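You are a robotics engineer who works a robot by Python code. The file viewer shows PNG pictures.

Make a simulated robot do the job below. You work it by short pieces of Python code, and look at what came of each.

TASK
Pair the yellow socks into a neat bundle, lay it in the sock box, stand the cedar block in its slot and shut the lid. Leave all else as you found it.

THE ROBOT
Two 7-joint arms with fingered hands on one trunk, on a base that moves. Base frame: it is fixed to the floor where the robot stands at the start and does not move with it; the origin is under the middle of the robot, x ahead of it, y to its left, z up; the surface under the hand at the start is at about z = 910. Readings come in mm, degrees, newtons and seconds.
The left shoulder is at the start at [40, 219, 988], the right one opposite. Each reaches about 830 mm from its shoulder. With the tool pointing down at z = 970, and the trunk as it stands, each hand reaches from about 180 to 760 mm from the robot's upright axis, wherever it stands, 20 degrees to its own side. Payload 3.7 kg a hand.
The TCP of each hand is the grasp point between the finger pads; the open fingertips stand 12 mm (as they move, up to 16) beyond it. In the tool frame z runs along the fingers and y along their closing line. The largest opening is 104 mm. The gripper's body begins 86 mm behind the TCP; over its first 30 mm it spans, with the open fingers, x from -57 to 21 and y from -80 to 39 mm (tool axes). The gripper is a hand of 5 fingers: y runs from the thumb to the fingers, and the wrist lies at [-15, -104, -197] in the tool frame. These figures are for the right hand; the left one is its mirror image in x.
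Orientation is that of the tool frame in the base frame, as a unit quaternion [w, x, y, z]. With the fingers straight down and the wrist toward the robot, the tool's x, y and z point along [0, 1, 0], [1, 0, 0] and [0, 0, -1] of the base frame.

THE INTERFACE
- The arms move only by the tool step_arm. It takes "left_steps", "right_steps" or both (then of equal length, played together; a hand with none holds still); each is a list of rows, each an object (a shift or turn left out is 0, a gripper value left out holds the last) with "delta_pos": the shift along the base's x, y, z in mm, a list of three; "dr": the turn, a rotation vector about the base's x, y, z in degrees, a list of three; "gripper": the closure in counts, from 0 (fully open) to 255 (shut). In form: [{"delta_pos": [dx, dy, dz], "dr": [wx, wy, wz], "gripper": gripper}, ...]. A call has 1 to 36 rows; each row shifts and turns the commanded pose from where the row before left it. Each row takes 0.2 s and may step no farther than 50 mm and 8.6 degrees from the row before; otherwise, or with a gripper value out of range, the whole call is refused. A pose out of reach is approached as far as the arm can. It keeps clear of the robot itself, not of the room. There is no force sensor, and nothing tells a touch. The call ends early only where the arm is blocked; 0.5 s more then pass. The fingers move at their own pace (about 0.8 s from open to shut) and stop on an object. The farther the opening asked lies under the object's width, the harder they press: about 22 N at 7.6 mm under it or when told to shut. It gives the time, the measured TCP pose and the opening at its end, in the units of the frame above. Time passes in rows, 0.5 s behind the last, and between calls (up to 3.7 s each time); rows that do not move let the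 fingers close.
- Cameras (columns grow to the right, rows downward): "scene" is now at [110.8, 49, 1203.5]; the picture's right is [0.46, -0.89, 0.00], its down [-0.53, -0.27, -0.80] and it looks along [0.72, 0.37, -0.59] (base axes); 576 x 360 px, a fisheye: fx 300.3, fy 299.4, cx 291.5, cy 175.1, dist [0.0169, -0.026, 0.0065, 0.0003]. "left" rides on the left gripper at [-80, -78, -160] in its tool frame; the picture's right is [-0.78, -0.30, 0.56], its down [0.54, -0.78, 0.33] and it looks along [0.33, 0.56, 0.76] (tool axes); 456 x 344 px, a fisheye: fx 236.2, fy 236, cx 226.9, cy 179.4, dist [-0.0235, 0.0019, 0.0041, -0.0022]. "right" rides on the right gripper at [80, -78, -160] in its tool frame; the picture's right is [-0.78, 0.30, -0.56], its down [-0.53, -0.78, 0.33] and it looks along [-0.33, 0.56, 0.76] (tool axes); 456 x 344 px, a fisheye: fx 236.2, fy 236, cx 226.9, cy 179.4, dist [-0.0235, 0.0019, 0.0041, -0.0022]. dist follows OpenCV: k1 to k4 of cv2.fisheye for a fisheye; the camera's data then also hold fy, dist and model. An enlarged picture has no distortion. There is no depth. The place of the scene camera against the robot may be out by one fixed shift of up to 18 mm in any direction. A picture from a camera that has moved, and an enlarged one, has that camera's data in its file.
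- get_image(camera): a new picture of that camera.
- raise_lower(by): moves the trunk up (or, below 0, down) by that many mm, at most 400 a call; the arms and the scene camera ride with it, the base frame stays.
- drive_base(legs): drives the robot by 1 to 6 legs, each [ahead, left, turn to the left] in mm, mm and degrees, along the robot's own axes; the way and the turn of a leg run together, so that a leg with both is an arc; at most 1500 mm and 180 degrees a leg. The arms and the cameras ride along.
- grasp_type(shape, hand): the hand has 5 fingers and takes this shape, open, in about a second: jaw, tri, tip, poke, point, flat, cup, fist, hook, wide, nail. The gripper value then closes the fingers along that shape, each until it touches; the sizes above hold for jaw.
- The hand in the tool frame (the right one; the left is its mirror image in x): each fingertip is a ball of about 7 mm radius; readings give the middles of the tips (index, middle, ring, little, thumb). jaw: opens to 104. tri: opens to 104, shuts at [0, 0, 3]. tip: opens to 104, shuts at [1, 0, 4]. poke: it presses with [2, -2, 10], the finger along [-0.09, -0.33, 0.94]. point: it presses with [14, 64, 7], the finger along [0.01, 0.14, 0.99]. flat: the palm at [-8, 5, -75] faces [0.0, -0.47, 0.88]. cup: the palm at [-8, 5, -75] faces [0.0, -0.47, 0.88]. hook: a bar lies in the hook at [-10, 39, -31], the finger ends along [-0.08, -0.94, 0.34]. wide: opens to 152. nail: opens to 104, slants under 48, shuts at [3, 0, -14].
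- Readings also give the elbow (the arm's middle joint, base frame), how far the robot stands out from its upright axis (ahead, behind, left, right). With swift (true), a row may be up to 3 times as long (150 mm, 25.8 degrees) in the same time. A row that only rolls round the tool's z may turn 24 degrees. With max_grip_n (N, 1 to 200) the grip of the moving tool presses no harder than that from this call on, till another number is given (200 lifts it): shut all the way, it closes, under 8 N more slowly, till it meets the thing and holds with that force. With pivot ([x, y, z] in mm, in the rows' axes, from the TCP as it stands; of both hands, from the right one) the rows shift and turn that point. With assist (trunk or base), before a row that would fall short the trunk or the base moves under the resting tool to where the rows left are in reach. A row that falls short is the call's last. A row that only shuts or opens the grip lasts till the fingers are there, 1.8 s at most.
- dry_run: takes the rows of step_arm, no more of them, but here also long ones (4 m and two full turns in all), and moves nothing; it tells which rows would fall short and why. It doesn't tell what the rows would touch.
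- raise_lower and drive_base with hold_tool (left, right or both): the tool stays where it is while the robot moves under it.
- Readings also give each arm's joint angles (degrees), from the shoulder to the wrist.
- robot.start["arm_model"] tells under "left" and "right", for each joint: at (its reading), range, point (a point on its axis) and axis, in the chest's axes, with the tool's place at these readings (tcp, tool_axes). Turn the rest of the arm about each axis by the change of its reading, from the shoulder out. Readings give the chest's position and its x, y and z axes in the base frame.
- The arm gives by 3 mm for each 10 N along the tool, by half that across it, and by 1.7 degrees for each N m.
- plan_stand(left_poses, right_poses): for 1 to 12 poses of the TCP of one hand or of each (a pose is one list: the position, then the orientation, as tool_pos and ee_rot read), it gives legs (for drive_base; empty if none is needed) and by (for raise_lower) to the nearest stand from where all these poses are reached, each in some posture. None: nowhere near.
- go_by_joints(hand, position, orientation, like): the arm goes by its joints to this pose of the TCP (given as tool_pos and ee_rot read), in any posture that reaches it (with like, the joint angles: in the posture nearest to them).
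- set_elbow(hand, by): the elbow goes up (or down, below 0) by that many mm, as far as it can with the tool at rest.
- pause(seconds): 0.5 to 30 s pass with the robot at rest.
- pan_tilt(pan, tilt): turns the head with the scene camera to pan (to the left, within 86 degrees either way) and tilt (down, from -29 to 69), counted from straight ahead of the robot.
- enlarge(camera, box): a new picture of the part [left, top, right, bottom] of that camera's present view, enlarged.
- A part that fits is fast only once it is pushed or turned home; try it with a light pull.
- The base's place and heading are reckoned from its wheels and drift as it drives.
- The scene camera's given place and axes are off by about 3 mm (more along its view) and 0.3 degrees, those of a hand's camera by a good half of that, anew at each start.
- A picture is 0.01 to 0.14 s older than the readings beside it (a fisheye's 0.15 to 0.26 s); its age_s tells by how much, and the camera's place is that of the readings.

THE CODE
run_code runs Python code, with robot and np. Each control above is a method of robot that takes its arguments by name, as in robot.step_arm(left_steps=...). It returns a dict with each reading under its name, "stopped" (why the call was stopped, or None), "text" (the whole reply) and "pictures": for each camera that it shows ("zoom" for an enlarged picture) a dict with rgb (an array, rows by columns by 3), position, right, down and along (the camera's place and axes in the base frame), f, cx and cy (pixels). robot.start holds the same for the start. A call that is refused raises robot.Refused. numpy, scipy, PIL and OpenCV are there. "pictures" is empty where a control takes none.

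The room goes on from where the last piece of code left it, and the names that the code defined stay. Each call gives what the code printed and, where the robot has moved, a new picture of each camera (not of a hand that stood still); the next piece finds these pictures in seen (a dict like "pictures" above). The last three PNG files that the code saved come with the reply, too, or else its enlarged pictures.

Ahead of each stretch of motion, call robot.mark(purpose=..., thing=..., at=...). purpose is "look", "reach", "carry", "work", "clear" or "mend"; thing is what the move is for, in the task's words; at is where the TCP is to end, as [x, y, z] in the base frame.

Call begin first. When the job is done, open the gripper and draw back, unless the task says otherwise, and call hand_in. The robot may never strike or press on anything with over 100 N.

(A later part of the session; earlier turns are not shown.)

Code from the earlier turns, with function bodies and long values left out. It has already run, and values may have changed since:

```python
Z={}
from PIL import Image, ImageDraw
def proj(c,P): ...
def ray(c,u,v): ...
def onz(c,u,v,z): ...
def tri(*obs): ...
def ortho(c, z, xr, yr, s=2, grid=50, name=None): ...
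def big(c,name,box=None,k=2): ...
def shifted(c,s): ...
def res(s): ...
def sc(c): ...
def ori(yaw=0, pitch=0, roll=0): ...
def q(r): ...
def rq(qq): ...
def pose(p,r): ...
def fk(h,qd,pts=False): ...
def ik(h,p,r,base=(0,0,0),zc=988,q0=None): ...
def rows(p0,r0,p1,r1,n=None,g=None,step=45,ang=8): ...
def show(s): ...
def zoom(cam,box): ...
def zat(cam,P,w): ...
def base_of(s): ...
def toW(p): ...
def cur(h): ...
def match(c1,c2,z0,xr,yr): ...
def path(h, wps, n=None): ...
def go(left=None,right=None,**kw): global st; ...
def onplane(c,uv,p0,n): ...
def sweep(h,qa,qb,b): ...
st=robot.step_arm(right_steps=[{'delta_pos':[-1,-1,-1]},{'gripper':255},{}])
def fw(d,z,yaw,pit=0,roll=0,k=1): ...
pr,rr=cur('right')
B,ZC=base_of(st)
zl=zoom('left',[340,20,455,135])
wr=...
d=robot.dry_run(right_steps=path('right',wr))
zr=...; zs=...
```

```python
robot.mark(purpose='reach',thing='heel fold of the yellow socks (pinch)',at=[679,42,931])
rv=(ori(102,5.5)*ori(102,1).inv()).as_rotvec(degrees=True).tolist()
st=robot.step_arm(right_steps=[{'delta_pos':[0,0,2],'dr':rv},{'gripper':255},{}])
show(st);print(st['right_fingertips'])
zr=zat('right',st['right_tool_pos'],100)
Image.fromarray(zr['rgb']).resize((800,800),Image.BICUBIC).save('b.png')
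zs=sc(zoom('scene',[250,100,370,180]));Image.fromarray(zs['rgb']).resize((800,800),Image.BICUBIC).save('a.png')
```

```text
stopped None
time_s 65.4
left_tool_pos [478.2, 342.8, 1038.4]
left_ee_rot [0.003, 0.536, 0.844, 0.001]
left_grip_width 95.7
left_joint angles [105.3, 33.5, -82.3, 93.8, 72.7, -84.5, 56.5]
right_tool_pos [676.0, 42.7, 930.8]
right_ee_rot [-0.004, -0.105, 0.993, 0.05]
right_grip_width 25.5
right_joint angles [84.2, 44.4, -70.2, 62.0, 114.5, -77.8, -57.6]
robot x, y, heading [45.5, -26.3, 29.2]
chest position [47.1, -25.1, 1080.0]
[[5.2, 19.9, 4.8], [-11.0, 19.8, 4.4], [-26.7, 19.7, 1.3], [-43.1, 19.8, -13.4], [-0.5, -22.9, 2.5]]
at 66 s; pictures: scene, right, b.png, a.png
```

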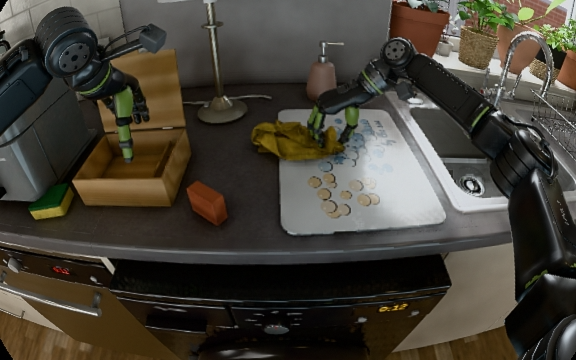

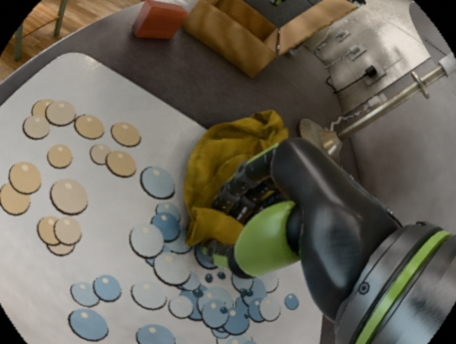

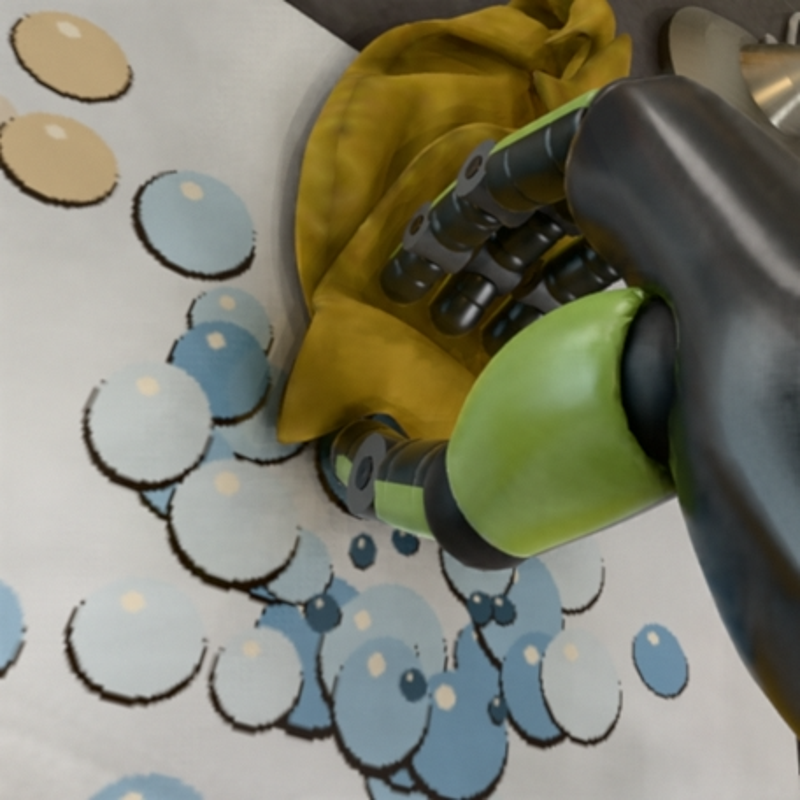

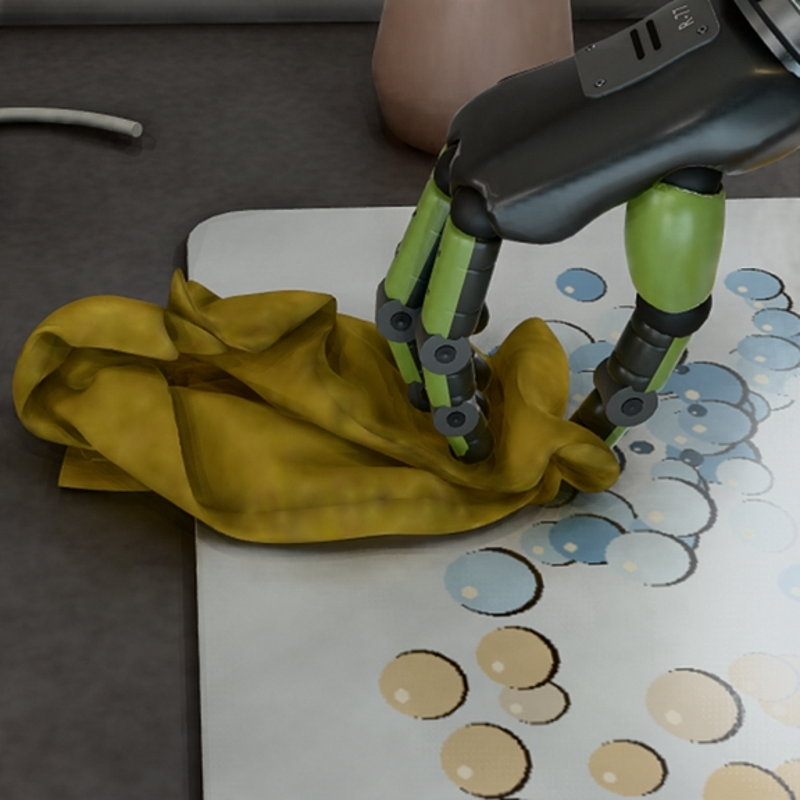

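```python
st=robot.step_arm(right_steps=[{'delta_pos':[0,0,1]},{'delta_pos':[0,0,1]},{}])
show(st);print(st['right_fingertips'])
zr=zat('right',st['right_tool_pos'],100)
Image.fromarray(zr['rgb']).resize((800,800),Image.BICUBIC).save('b.png')
zs=sc(zoom('scene',[250,100,370,180]));Image.fromarray(zs['rgb']).resize((800,800),Image.BICUBIC).save('a.png')
```

```text
stopped None
time_s 69.9
left_tool_pos [478.6, 341.2, 1038.5]
left_ee_rot [0.002, 0.537, 0.844, 0.002]
left_grip_width 95.7
left_joint angles [105.3, 33.5, -82.3, 93.8, 72.7, -84.5, 56.5]
right_tool_pos [677.8, 41.6, 932.8]
right_ee_rot [-0.005, -0.104, 0.994, 0.046]
right_grip_width 0.0
right_joint angles [84.6, 44.1, -70.3, 61.4, 114.3, -78.3, -57.6]
robot x, y, heading [45.5, -26.3, 29.2]
chest position [48.7, -25.2, 1080.4]
[[9.2, 6.9, 4.2], [-12.1, 4.9, 4.9], [-26.6, -0.4, 0.5], [-42.8, 1.9, -11.2], [0.7, -7.9, 3.0]]
at 70 s; pictures: scene, right, b.png, a.png
```

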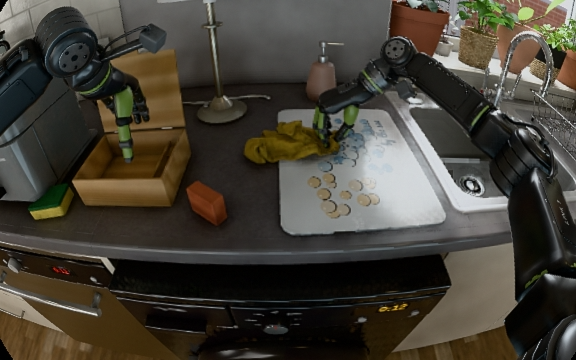

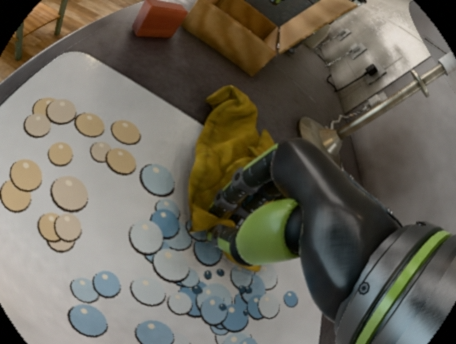

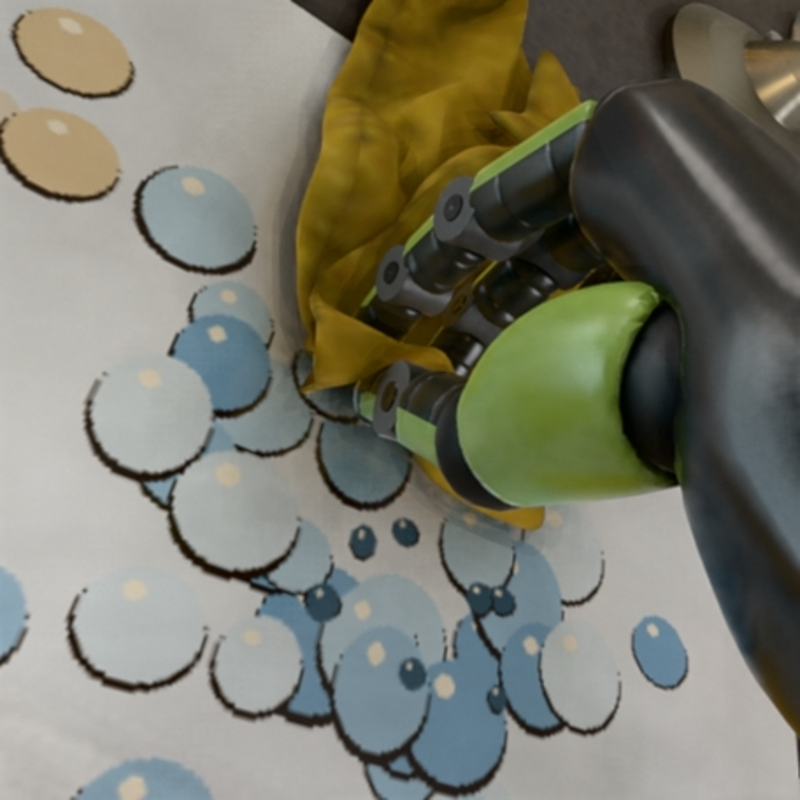

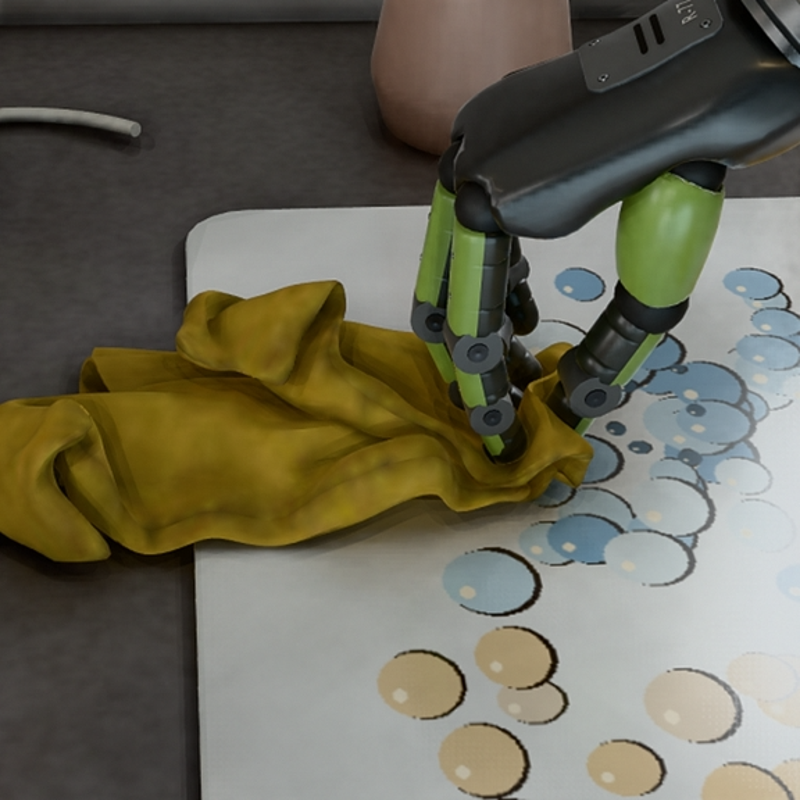

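```python
zs=sc(zoom('scene',[230,100,350,180]));zl=zoom('left',[335,25,450,140]);zr=zoom('right',[180,70,300,190])
Image.fromarray(zs['rgb']).resize((900,900),Image.BICUBIC).save('a.png');Image.fromarray(zl['rgb']).resize((900,900),Image.BICUBIC).save('b.png')
ortho(zl,928,(580,760),(-20,280),3.2,grid=20,name='c.png')
```

```text
at 72 s; pictures: a.png, b.png, c.png
```

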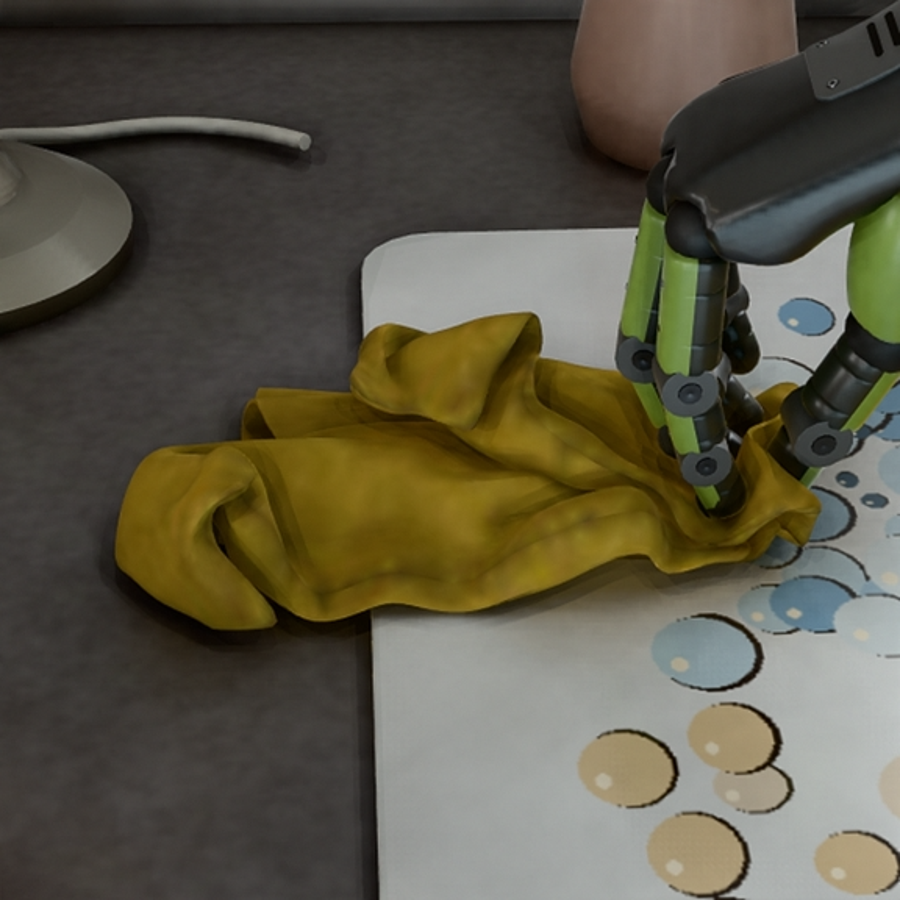

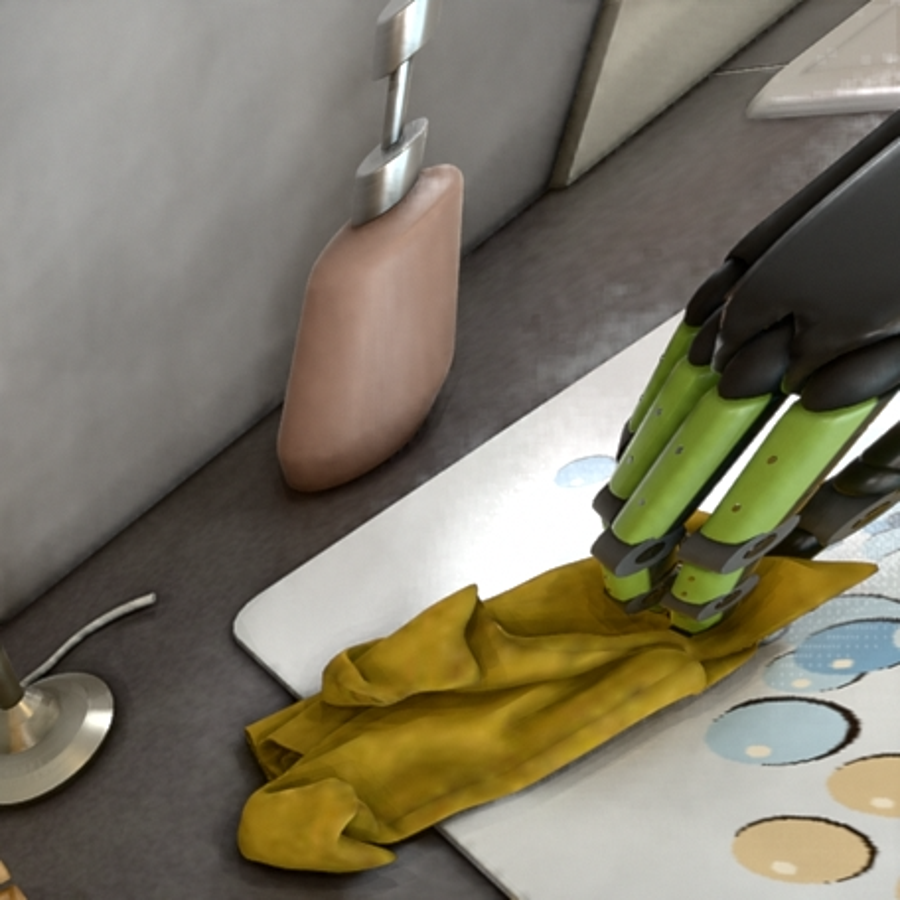

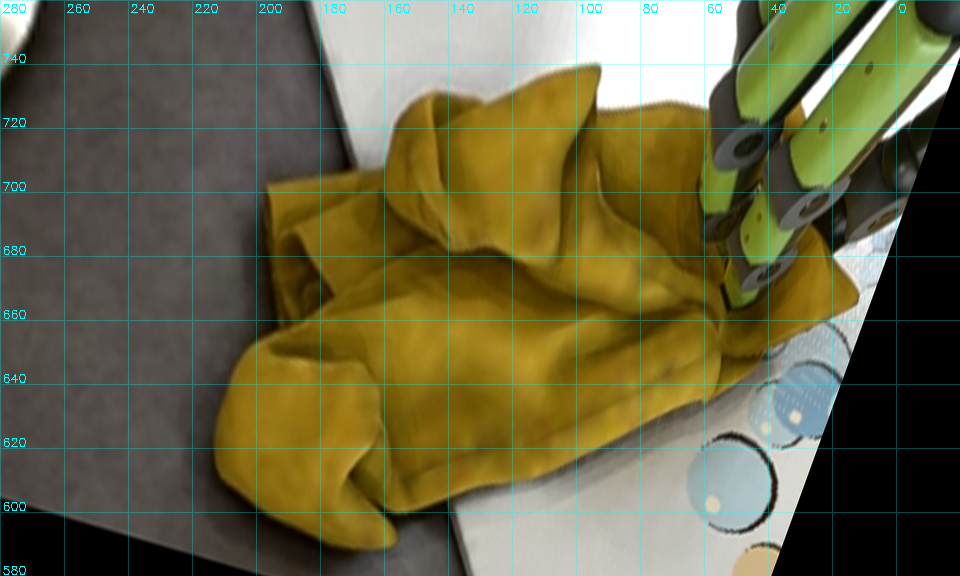

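```python
robot.mark(purpose='mend',thing='yellow socks (let the ends hang straight)',at=[668,95,1040])
wr=[([677,46,955],ori(102,5),255,1),([674,62,995],ori(101,5),255,2),([668,90,1045],ori(100,5),255,2)]
go(right=wr)
zs=sc(zoom('scene',[230,50,370,180]));zl=zoom('left',[300,0,450,140])
Image.fromarray(zs['rgb']).resize((900,900),Image.BICUBIC).save('a.png');Image.fromarray(zl['rgb']).resize((900,900),Image.BICUBIC).save('b.png')
```

```text
stopped None t 74.7
right [668.1, 93.5, 1042.8] yaw,-pitch,roll [100.  -5.   0.] w 0.0 [98.2, 34.4, -71.7, 53.0, 113.7, -84.7, -48.0]
at 75 s; pictures: scene, right, a.png, b.png
```

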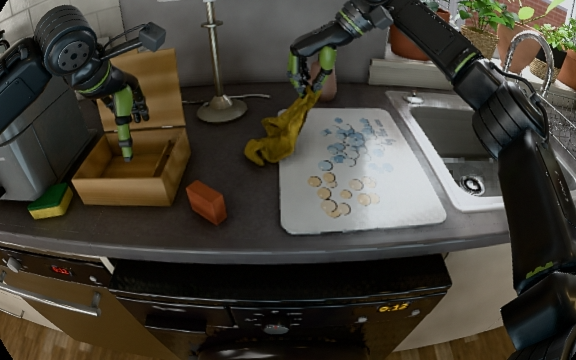

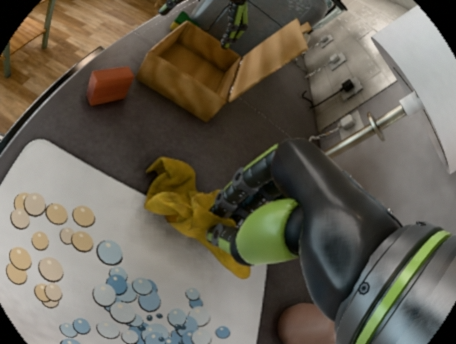

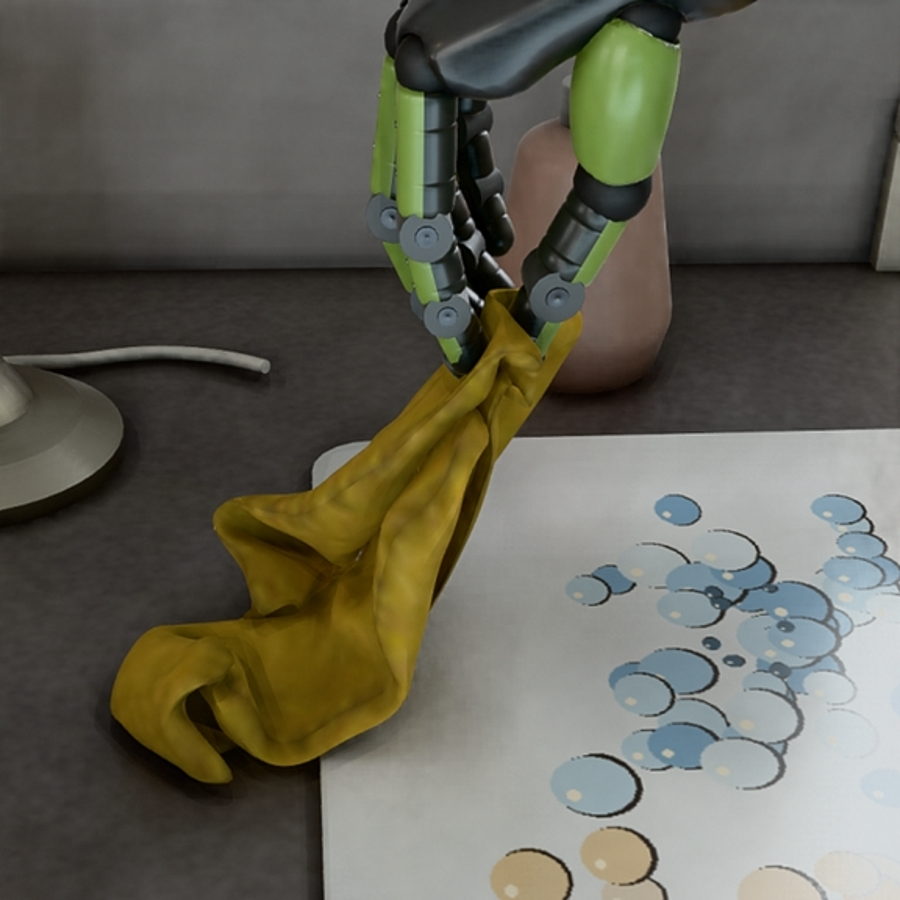

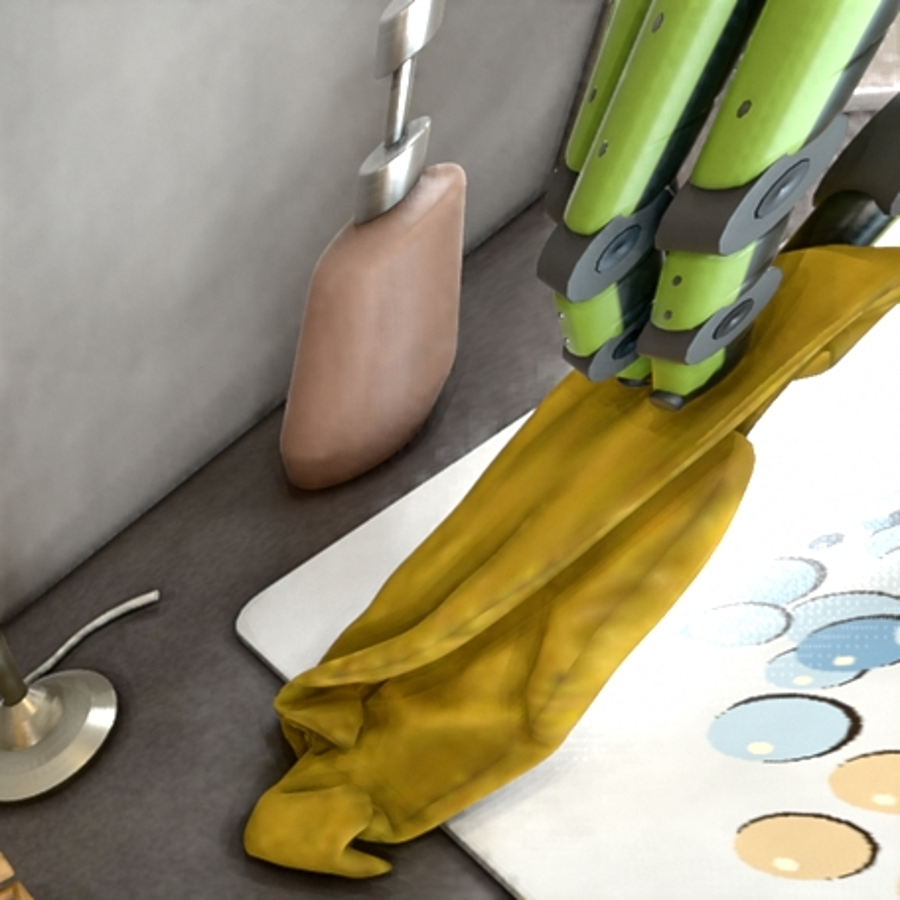

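```python
wr=[([655,112,1100],ori(100,5),255,2),([640,112,1155],ori(100,6),255,2)]
d=robot.dry_run(right_steps=path('right',wr));print(d['text'])
if 'every row' in d['text']:
    robot.mark(purpose='mend',thing='yellow socks (let the ends hang straight)',at=[640,112,1155])
    go(right=wr)
    zs=sc(zoom('scene',[220,10,380,170]));zl=zoom('left',[270,0,450,140])
    Image.fromarray(zs['rgb']).resize((900,900),Image.BICUBIC).save('a.png');Image.fromarray(zl['rgb']).resize((900,900),Image.BICUBIC).save('b.png')
```

```text
every row is in reach
right fingertips at the last pose, as now bent (base frame): [[633.0, 116.0, 1152.0], [651.0, 117.0, 1150.0], [667.0, 114.0, 1155.0], [683.0, 117.0, 1167.0], [642.0, 102.0, 1151.0]]
stopped None t 78.0
right [641.1, 109.0, 1155.7] yaw,-pitch,roll [100.   -5.8   0.1] w 0.0 [109.8, 25.5, -68.1, 40.8, 112.7, -94.7, -43.8]
at 78 s; pictures: scene, right, a.png, b.png
```

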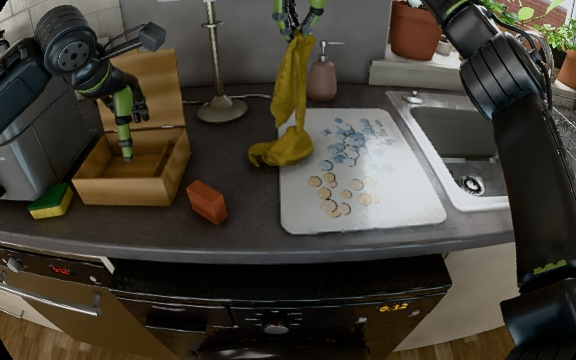

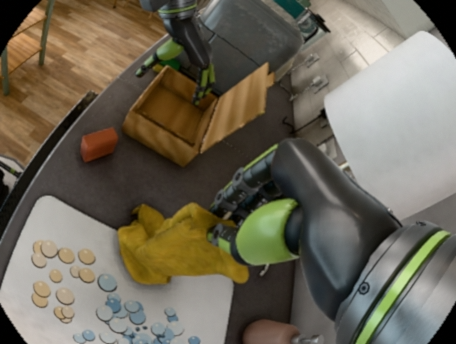

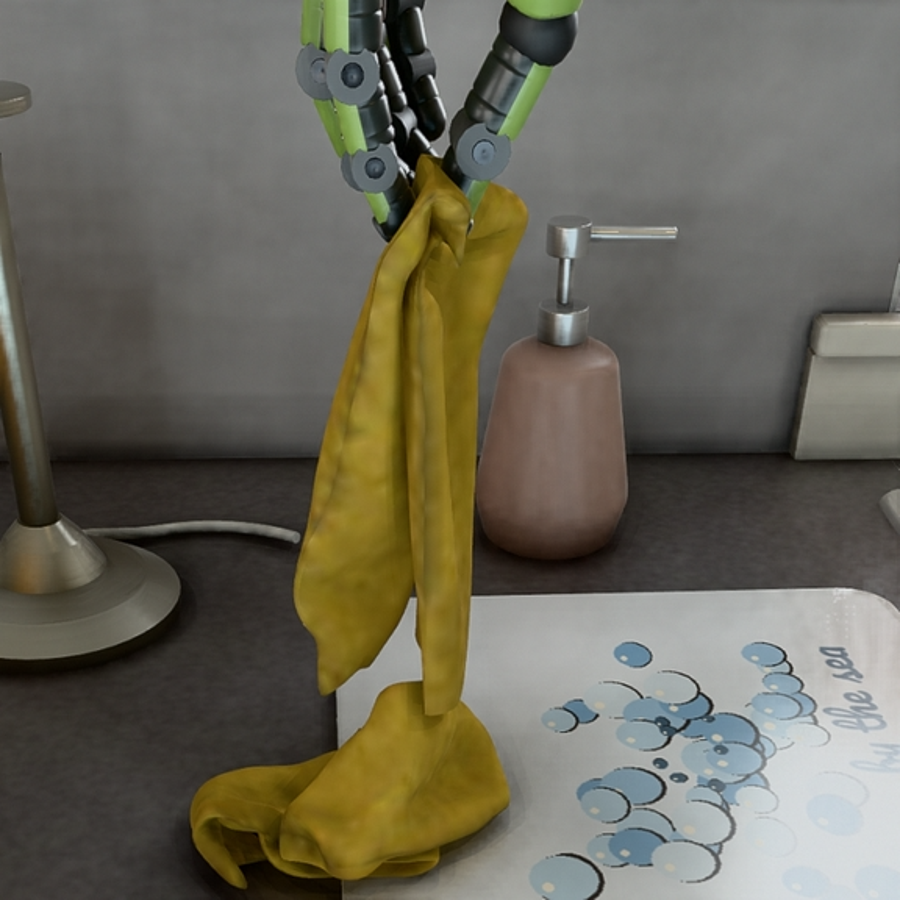

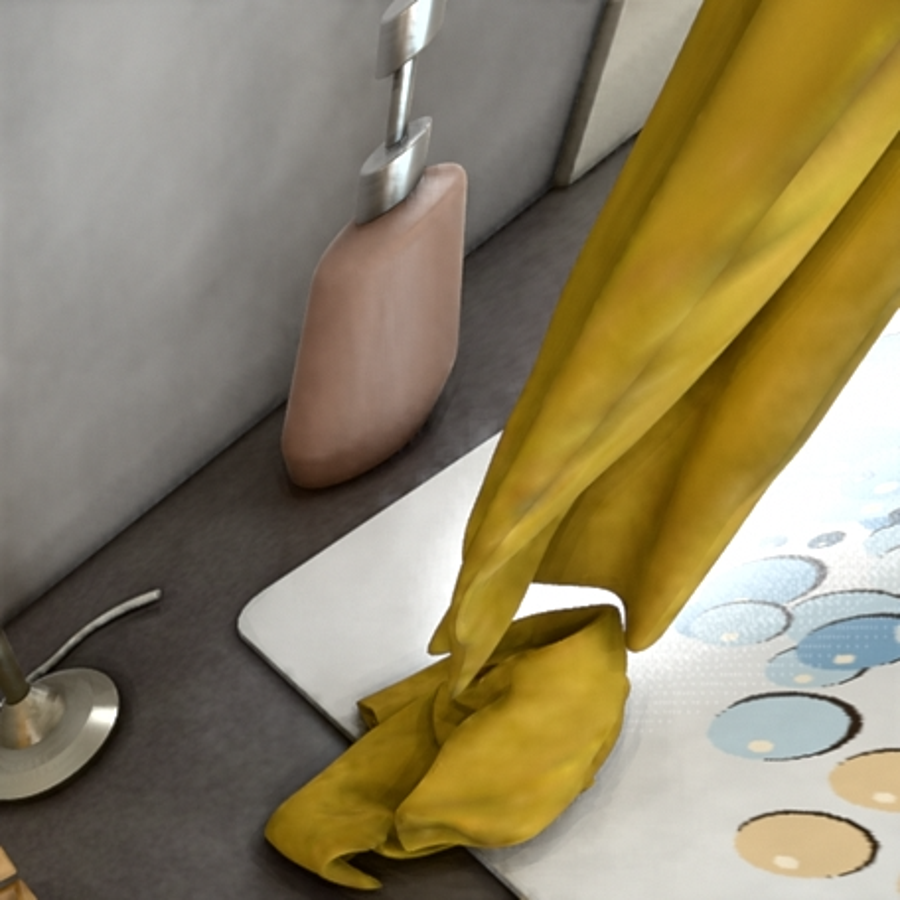

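```python
k1=576/900;k2=456/900
print('toe tip near',tri((zs,326*k1,693*k1),(zl,459*k2,697*k2)))
print('toe tip far',tri((zs,362*k1,667*k1),(zl,432*k2,654*k2)))
print('cuff near',tri((zs,430*k1,714*k1),(zl,640*k2,650*k2)))
zr=zoom('right',[95,180,260,310]);zs2=sc(zoom('scene',[238,110,322,180]));zl2=zoom('left',[350,50,440,135])
Image.fromarray(zr['rgb']).resize((900,900),Image.BICUBIC).save('a.png');Image.fromarray(zs2['rgb']).resize((900,900),Image.BICUBIC).save('b.png');Image.fromarray(zl2['rgb']).resize((900,900),Image.BICUBIC).save('c.png')
```

```text
toe tip near (array([619.5, 142.7, 986.2]), [1.0, 1.0])
toe tip far (array([656. , 138.6, 976.2]), [0.0, 0.0])
cuff near (array([615.3, 101.6, 985. ]), [0.8, 0.8])
at 80 s; pictures: a.png, b.png, c.png
```

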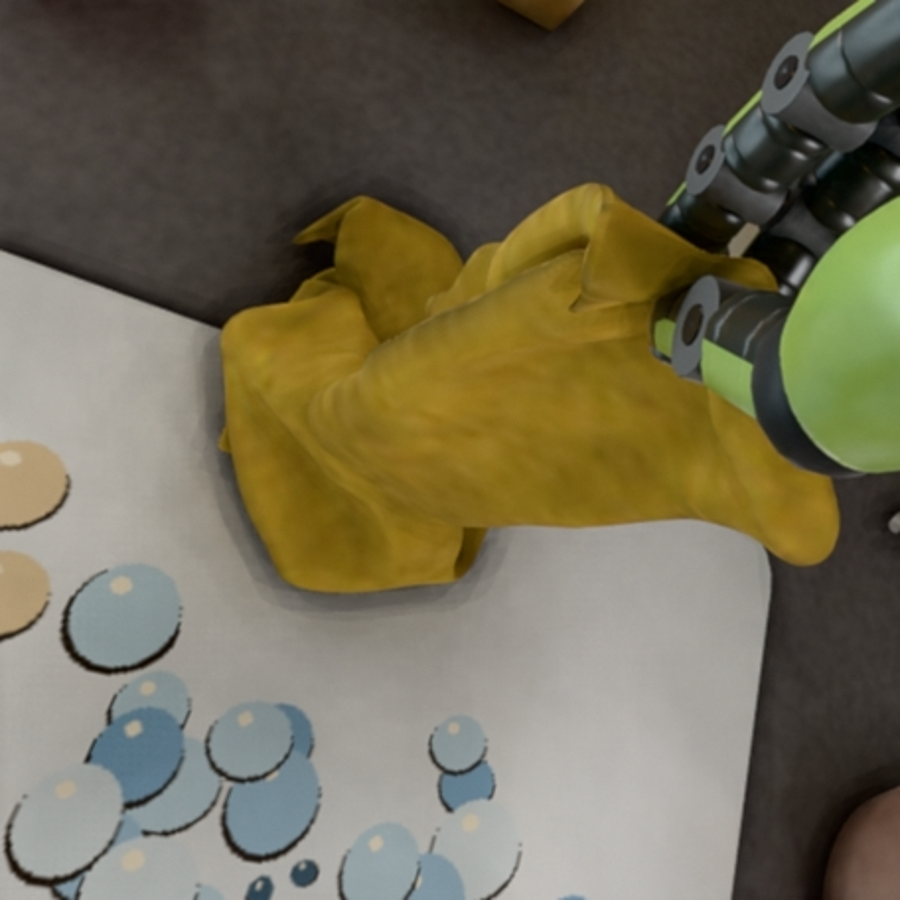

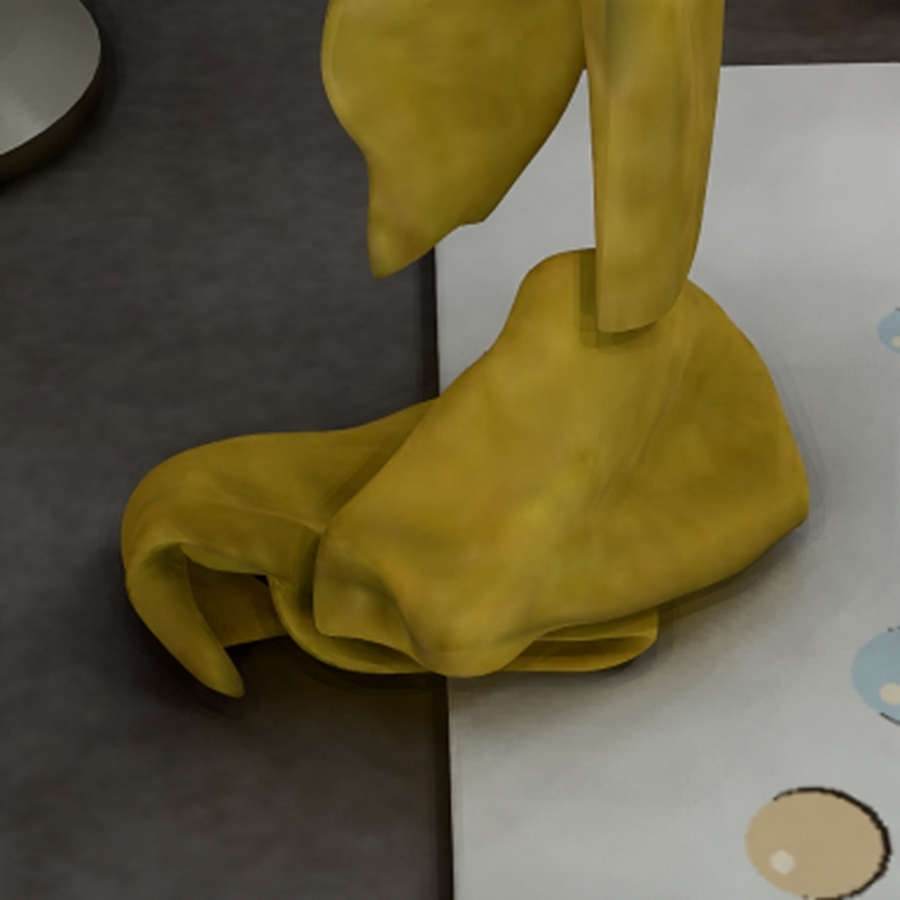

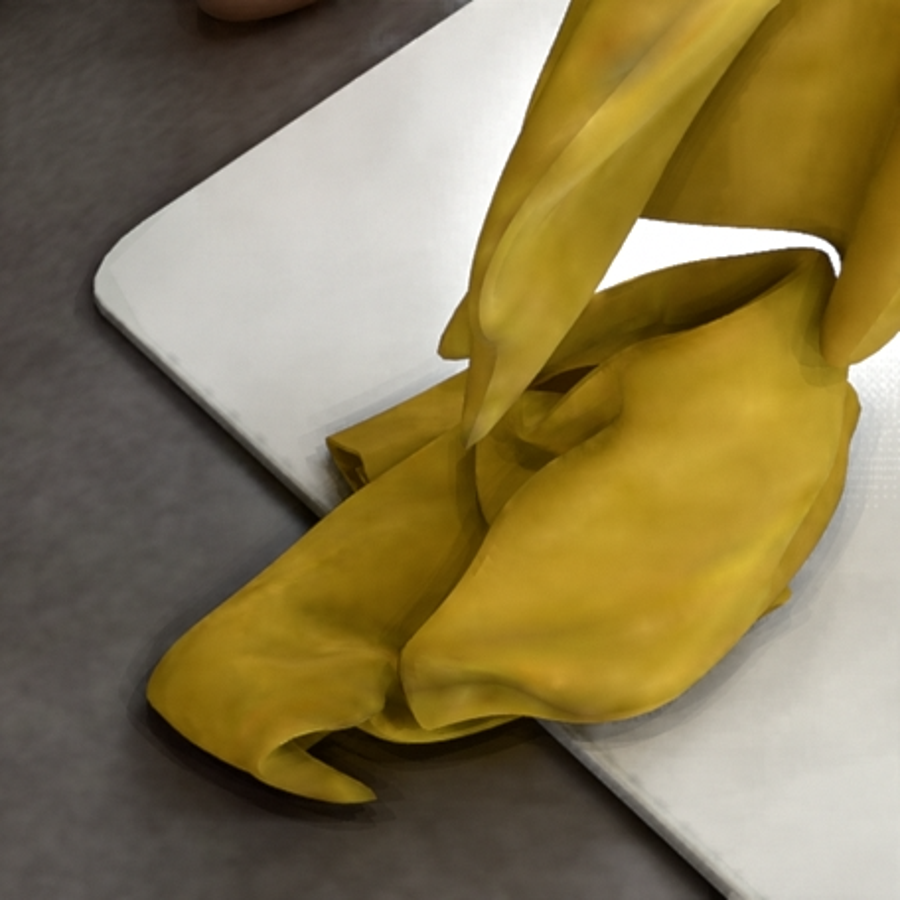

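```python
robot.mark(purpose='mend',thing='yellow socks (hold one aside, reach for the dropped one)',at=[610,-150,1160])
st=robot.drive_base(legs=[[0,0,-14]],hold_tool='left')
st=robot.pan_tilt(pan=-6,tilt=42)
show(st)
wr=[([610,-150,1160],ori(100,8),255,4)]
wl=[([560,235,1055],ori(-5,3),150,3),([625,185,1020],ori(-30,3),150,3)]
wr=[([610,-150,1160],ori(100,8),255,6)]
d=robot.dry_run(left_steps=path('left',wl),right_steps=path('right',wr));print(d['text'])
```

```text
stopped None
time_s 83.9
left_tool_pos [480.3, 338.8, 1038.0]
left_ee_rot [0.001, 0.539, 0.842, 0.002]
left_grip_width 95.7
left_joint angles [107.2, 53.3, -81.8, 106.7, 72.8, -90.8, 61.2]
right_tool_pos [656.2, -41.8, 1155.2]
right_ee_rot [0.001, 0.04, 0.998, 0.05]
right_grip_width 0.0
right_joint angles [110.7, 25.7, -70.6, 40.7, 114.8, -94.0, -44.2]
robot x, y, heading [44.7, -21.6, 14.9]
chest position [48.5, -26.0, 1077.5]
every row is in reach
left fingertips at the last pose, as now bent (base frame): [[674.0, 149.0, 1021.0], [683.0, 164.0, 1019.0], [691.0, 178.0, 1023.0], [695.0, 193.0, 1042.0], [575.0, 213.0, 1015.0]]
right fingertips at the last pose, as now bent (base frame): [[602.0, -147.0, 1157.0], [618.0, -146.0, 1156.0], [636.0, -148.0, 1160.0], [652.0, -145.0, 1172.0], [610.0, -161.0, 1156.0]]
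at 84 s; pictures: scene, right, left
```

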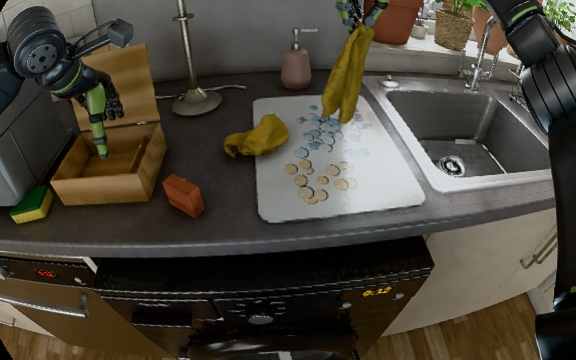

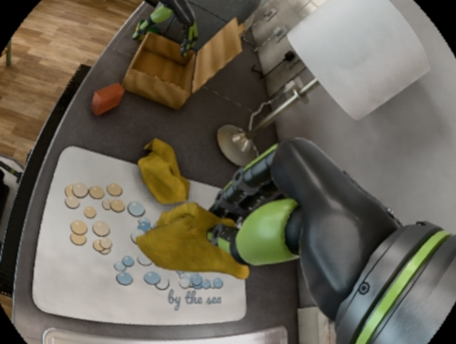

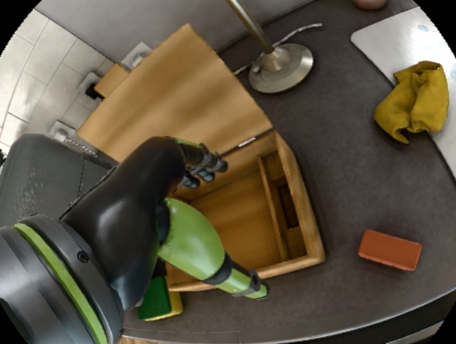

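```python
show(st)
zl=zoom('left',[360,50,455,150]);zr=zoom('right',[125,130,205,210]);zs=sc(zoom('scene',[210,95,305,175]))
Z['hl'],Z['hr'],Z['hs']=zl,zr,zs
big(zl,'a.png',None,2);big(zr,'b.png',None,2)
ortho(zl,925,(570,740),(40,240),4.5,grid=20,name='c.png')
```

```text
stopped None
time_s 83.9
left_tool_pos [480.3, 338.8, 1038.0]
left_ee_rot [0.001, 0.539, 0.842, 0.002]
left_grip_width 95.7
left_joint angles [107.2, 53.3, -81.8, 106.7, 72.8, -90.8, 61.2]
right_tool_pos [656.2, -41.8, 1155.2]
right_ee_rot [0.001, 0.04, 0.998, 0.05]
right_grip_width 0.0
right_joint angles [110.7, 25.7, -70.6, 40.7, 114.8, -94.0, -44.2]
robot x, y, heading [44.7, -21.6, 14.9]
chest position [48.5, -26.0, 1077.5]
at 86 s; pictures: a.png, b.png, c.png
```

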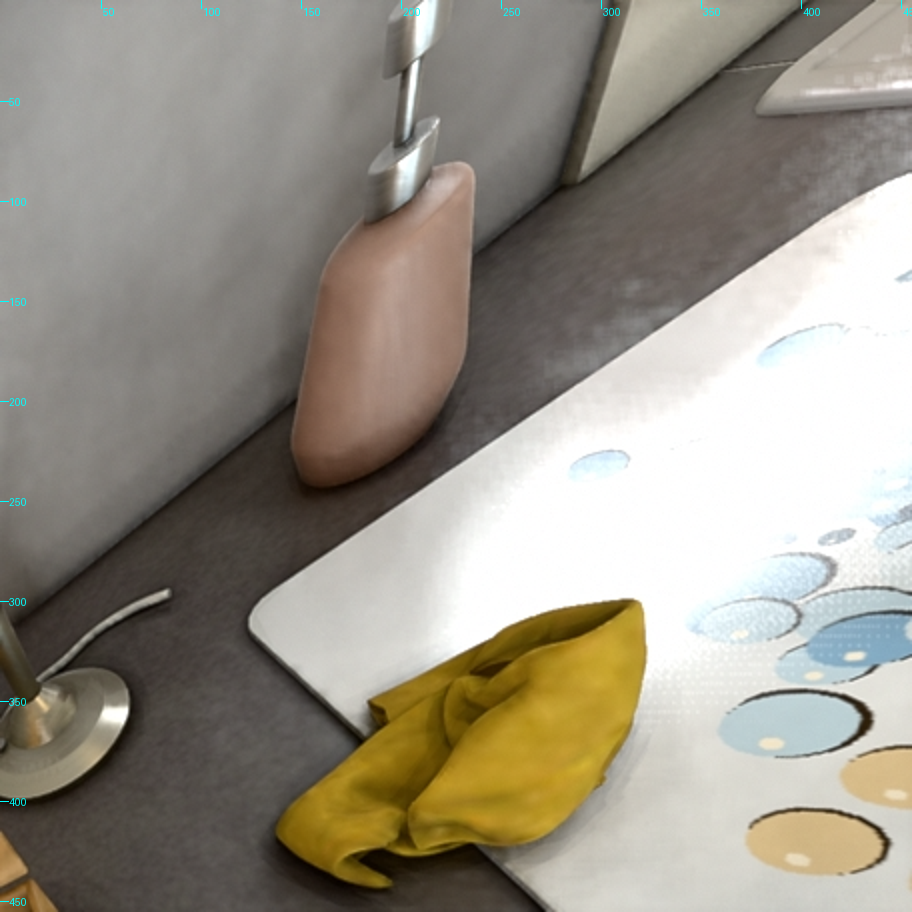

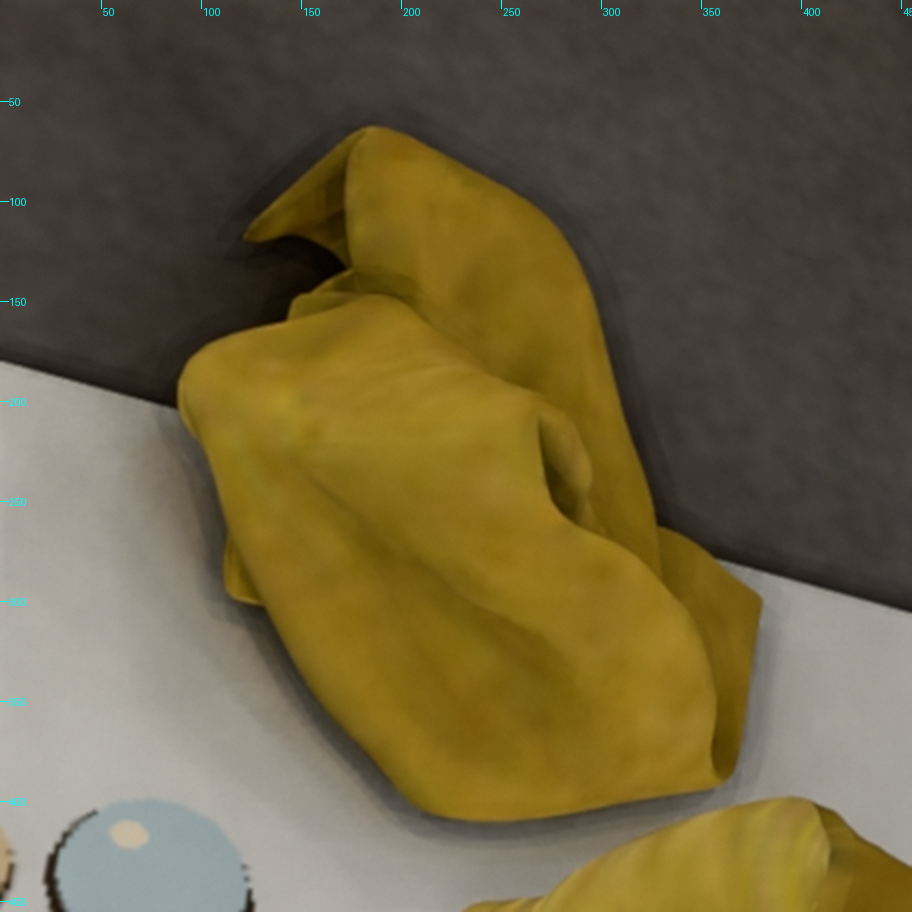

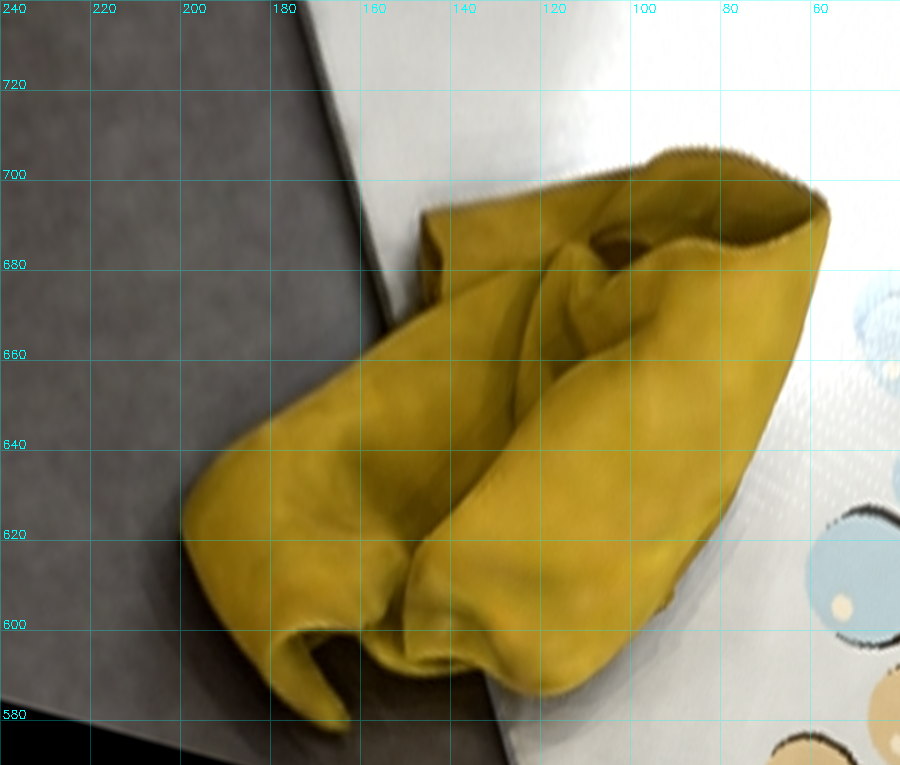

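```python
wl=[([555,235,1050],ori(-10,3),165,5),([676,140,990],ori(-55,0,8),165,6)]
wr=[([620,-190,1160],ori(100,8),255,11)]
print(ori(-55,0,8).apply([0,0,1]))
d=robot.dry_run(left_steps=path('left',wl),right_steps=path('right',wr));print(d['text'])
if 'every row' in d['text']:
    robot.mark(purpose='mend',thing='cuff of the dropped yellow sock',at=[676,140,990])
    go(left=wl,right=wr)
    zl=zat('left',[680,130,925],75);Z['hl2']=zl
    big(zl,'a.png',None,2)
    ortho(zl,925,(570,740),(40,240),4.5,grid=20,name='c.png')
```

```text
[ 0.11400393  0.07982641 -0.99026807]
every row is in reach
left fingertips at the last pose, as now bent (base frame): [[706.0, 88.0, 987.0], [720.0, 97.0, 988.0], [734.0, 106.0, 994.0], [742.0, 116.0, 1015.0], [644.0, 187.0, 988.0]]
right fingertips at the last pose, as now bent (base frame): [[612.0, -187.0, 1157.0], [628.0, -186.0, 1155.0], [646.0, -189.0, 1160.0], [662.0, -186.0, 1172.0], [620.0, -201.0, 1155.0]]
stopped None t 90.9
left [677.7, 139.1, 987.3] yaw,-pitch,roll [-55.1   0.2   8. ] w 37.7 [95.1, 6.7, -72.5, 41.2, 95.5, -71.4, -38.9]
right [619.6, -193.2, 1161.4] yaw,-pitch,roll [100.1  -8.2  -0. ] w 0.0 [111.0, 40.0, -67.0, 40.6, 121.5, -112.8, -61.8]
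at 91 s; pictures: scene, right, left, a.png, c.png
```

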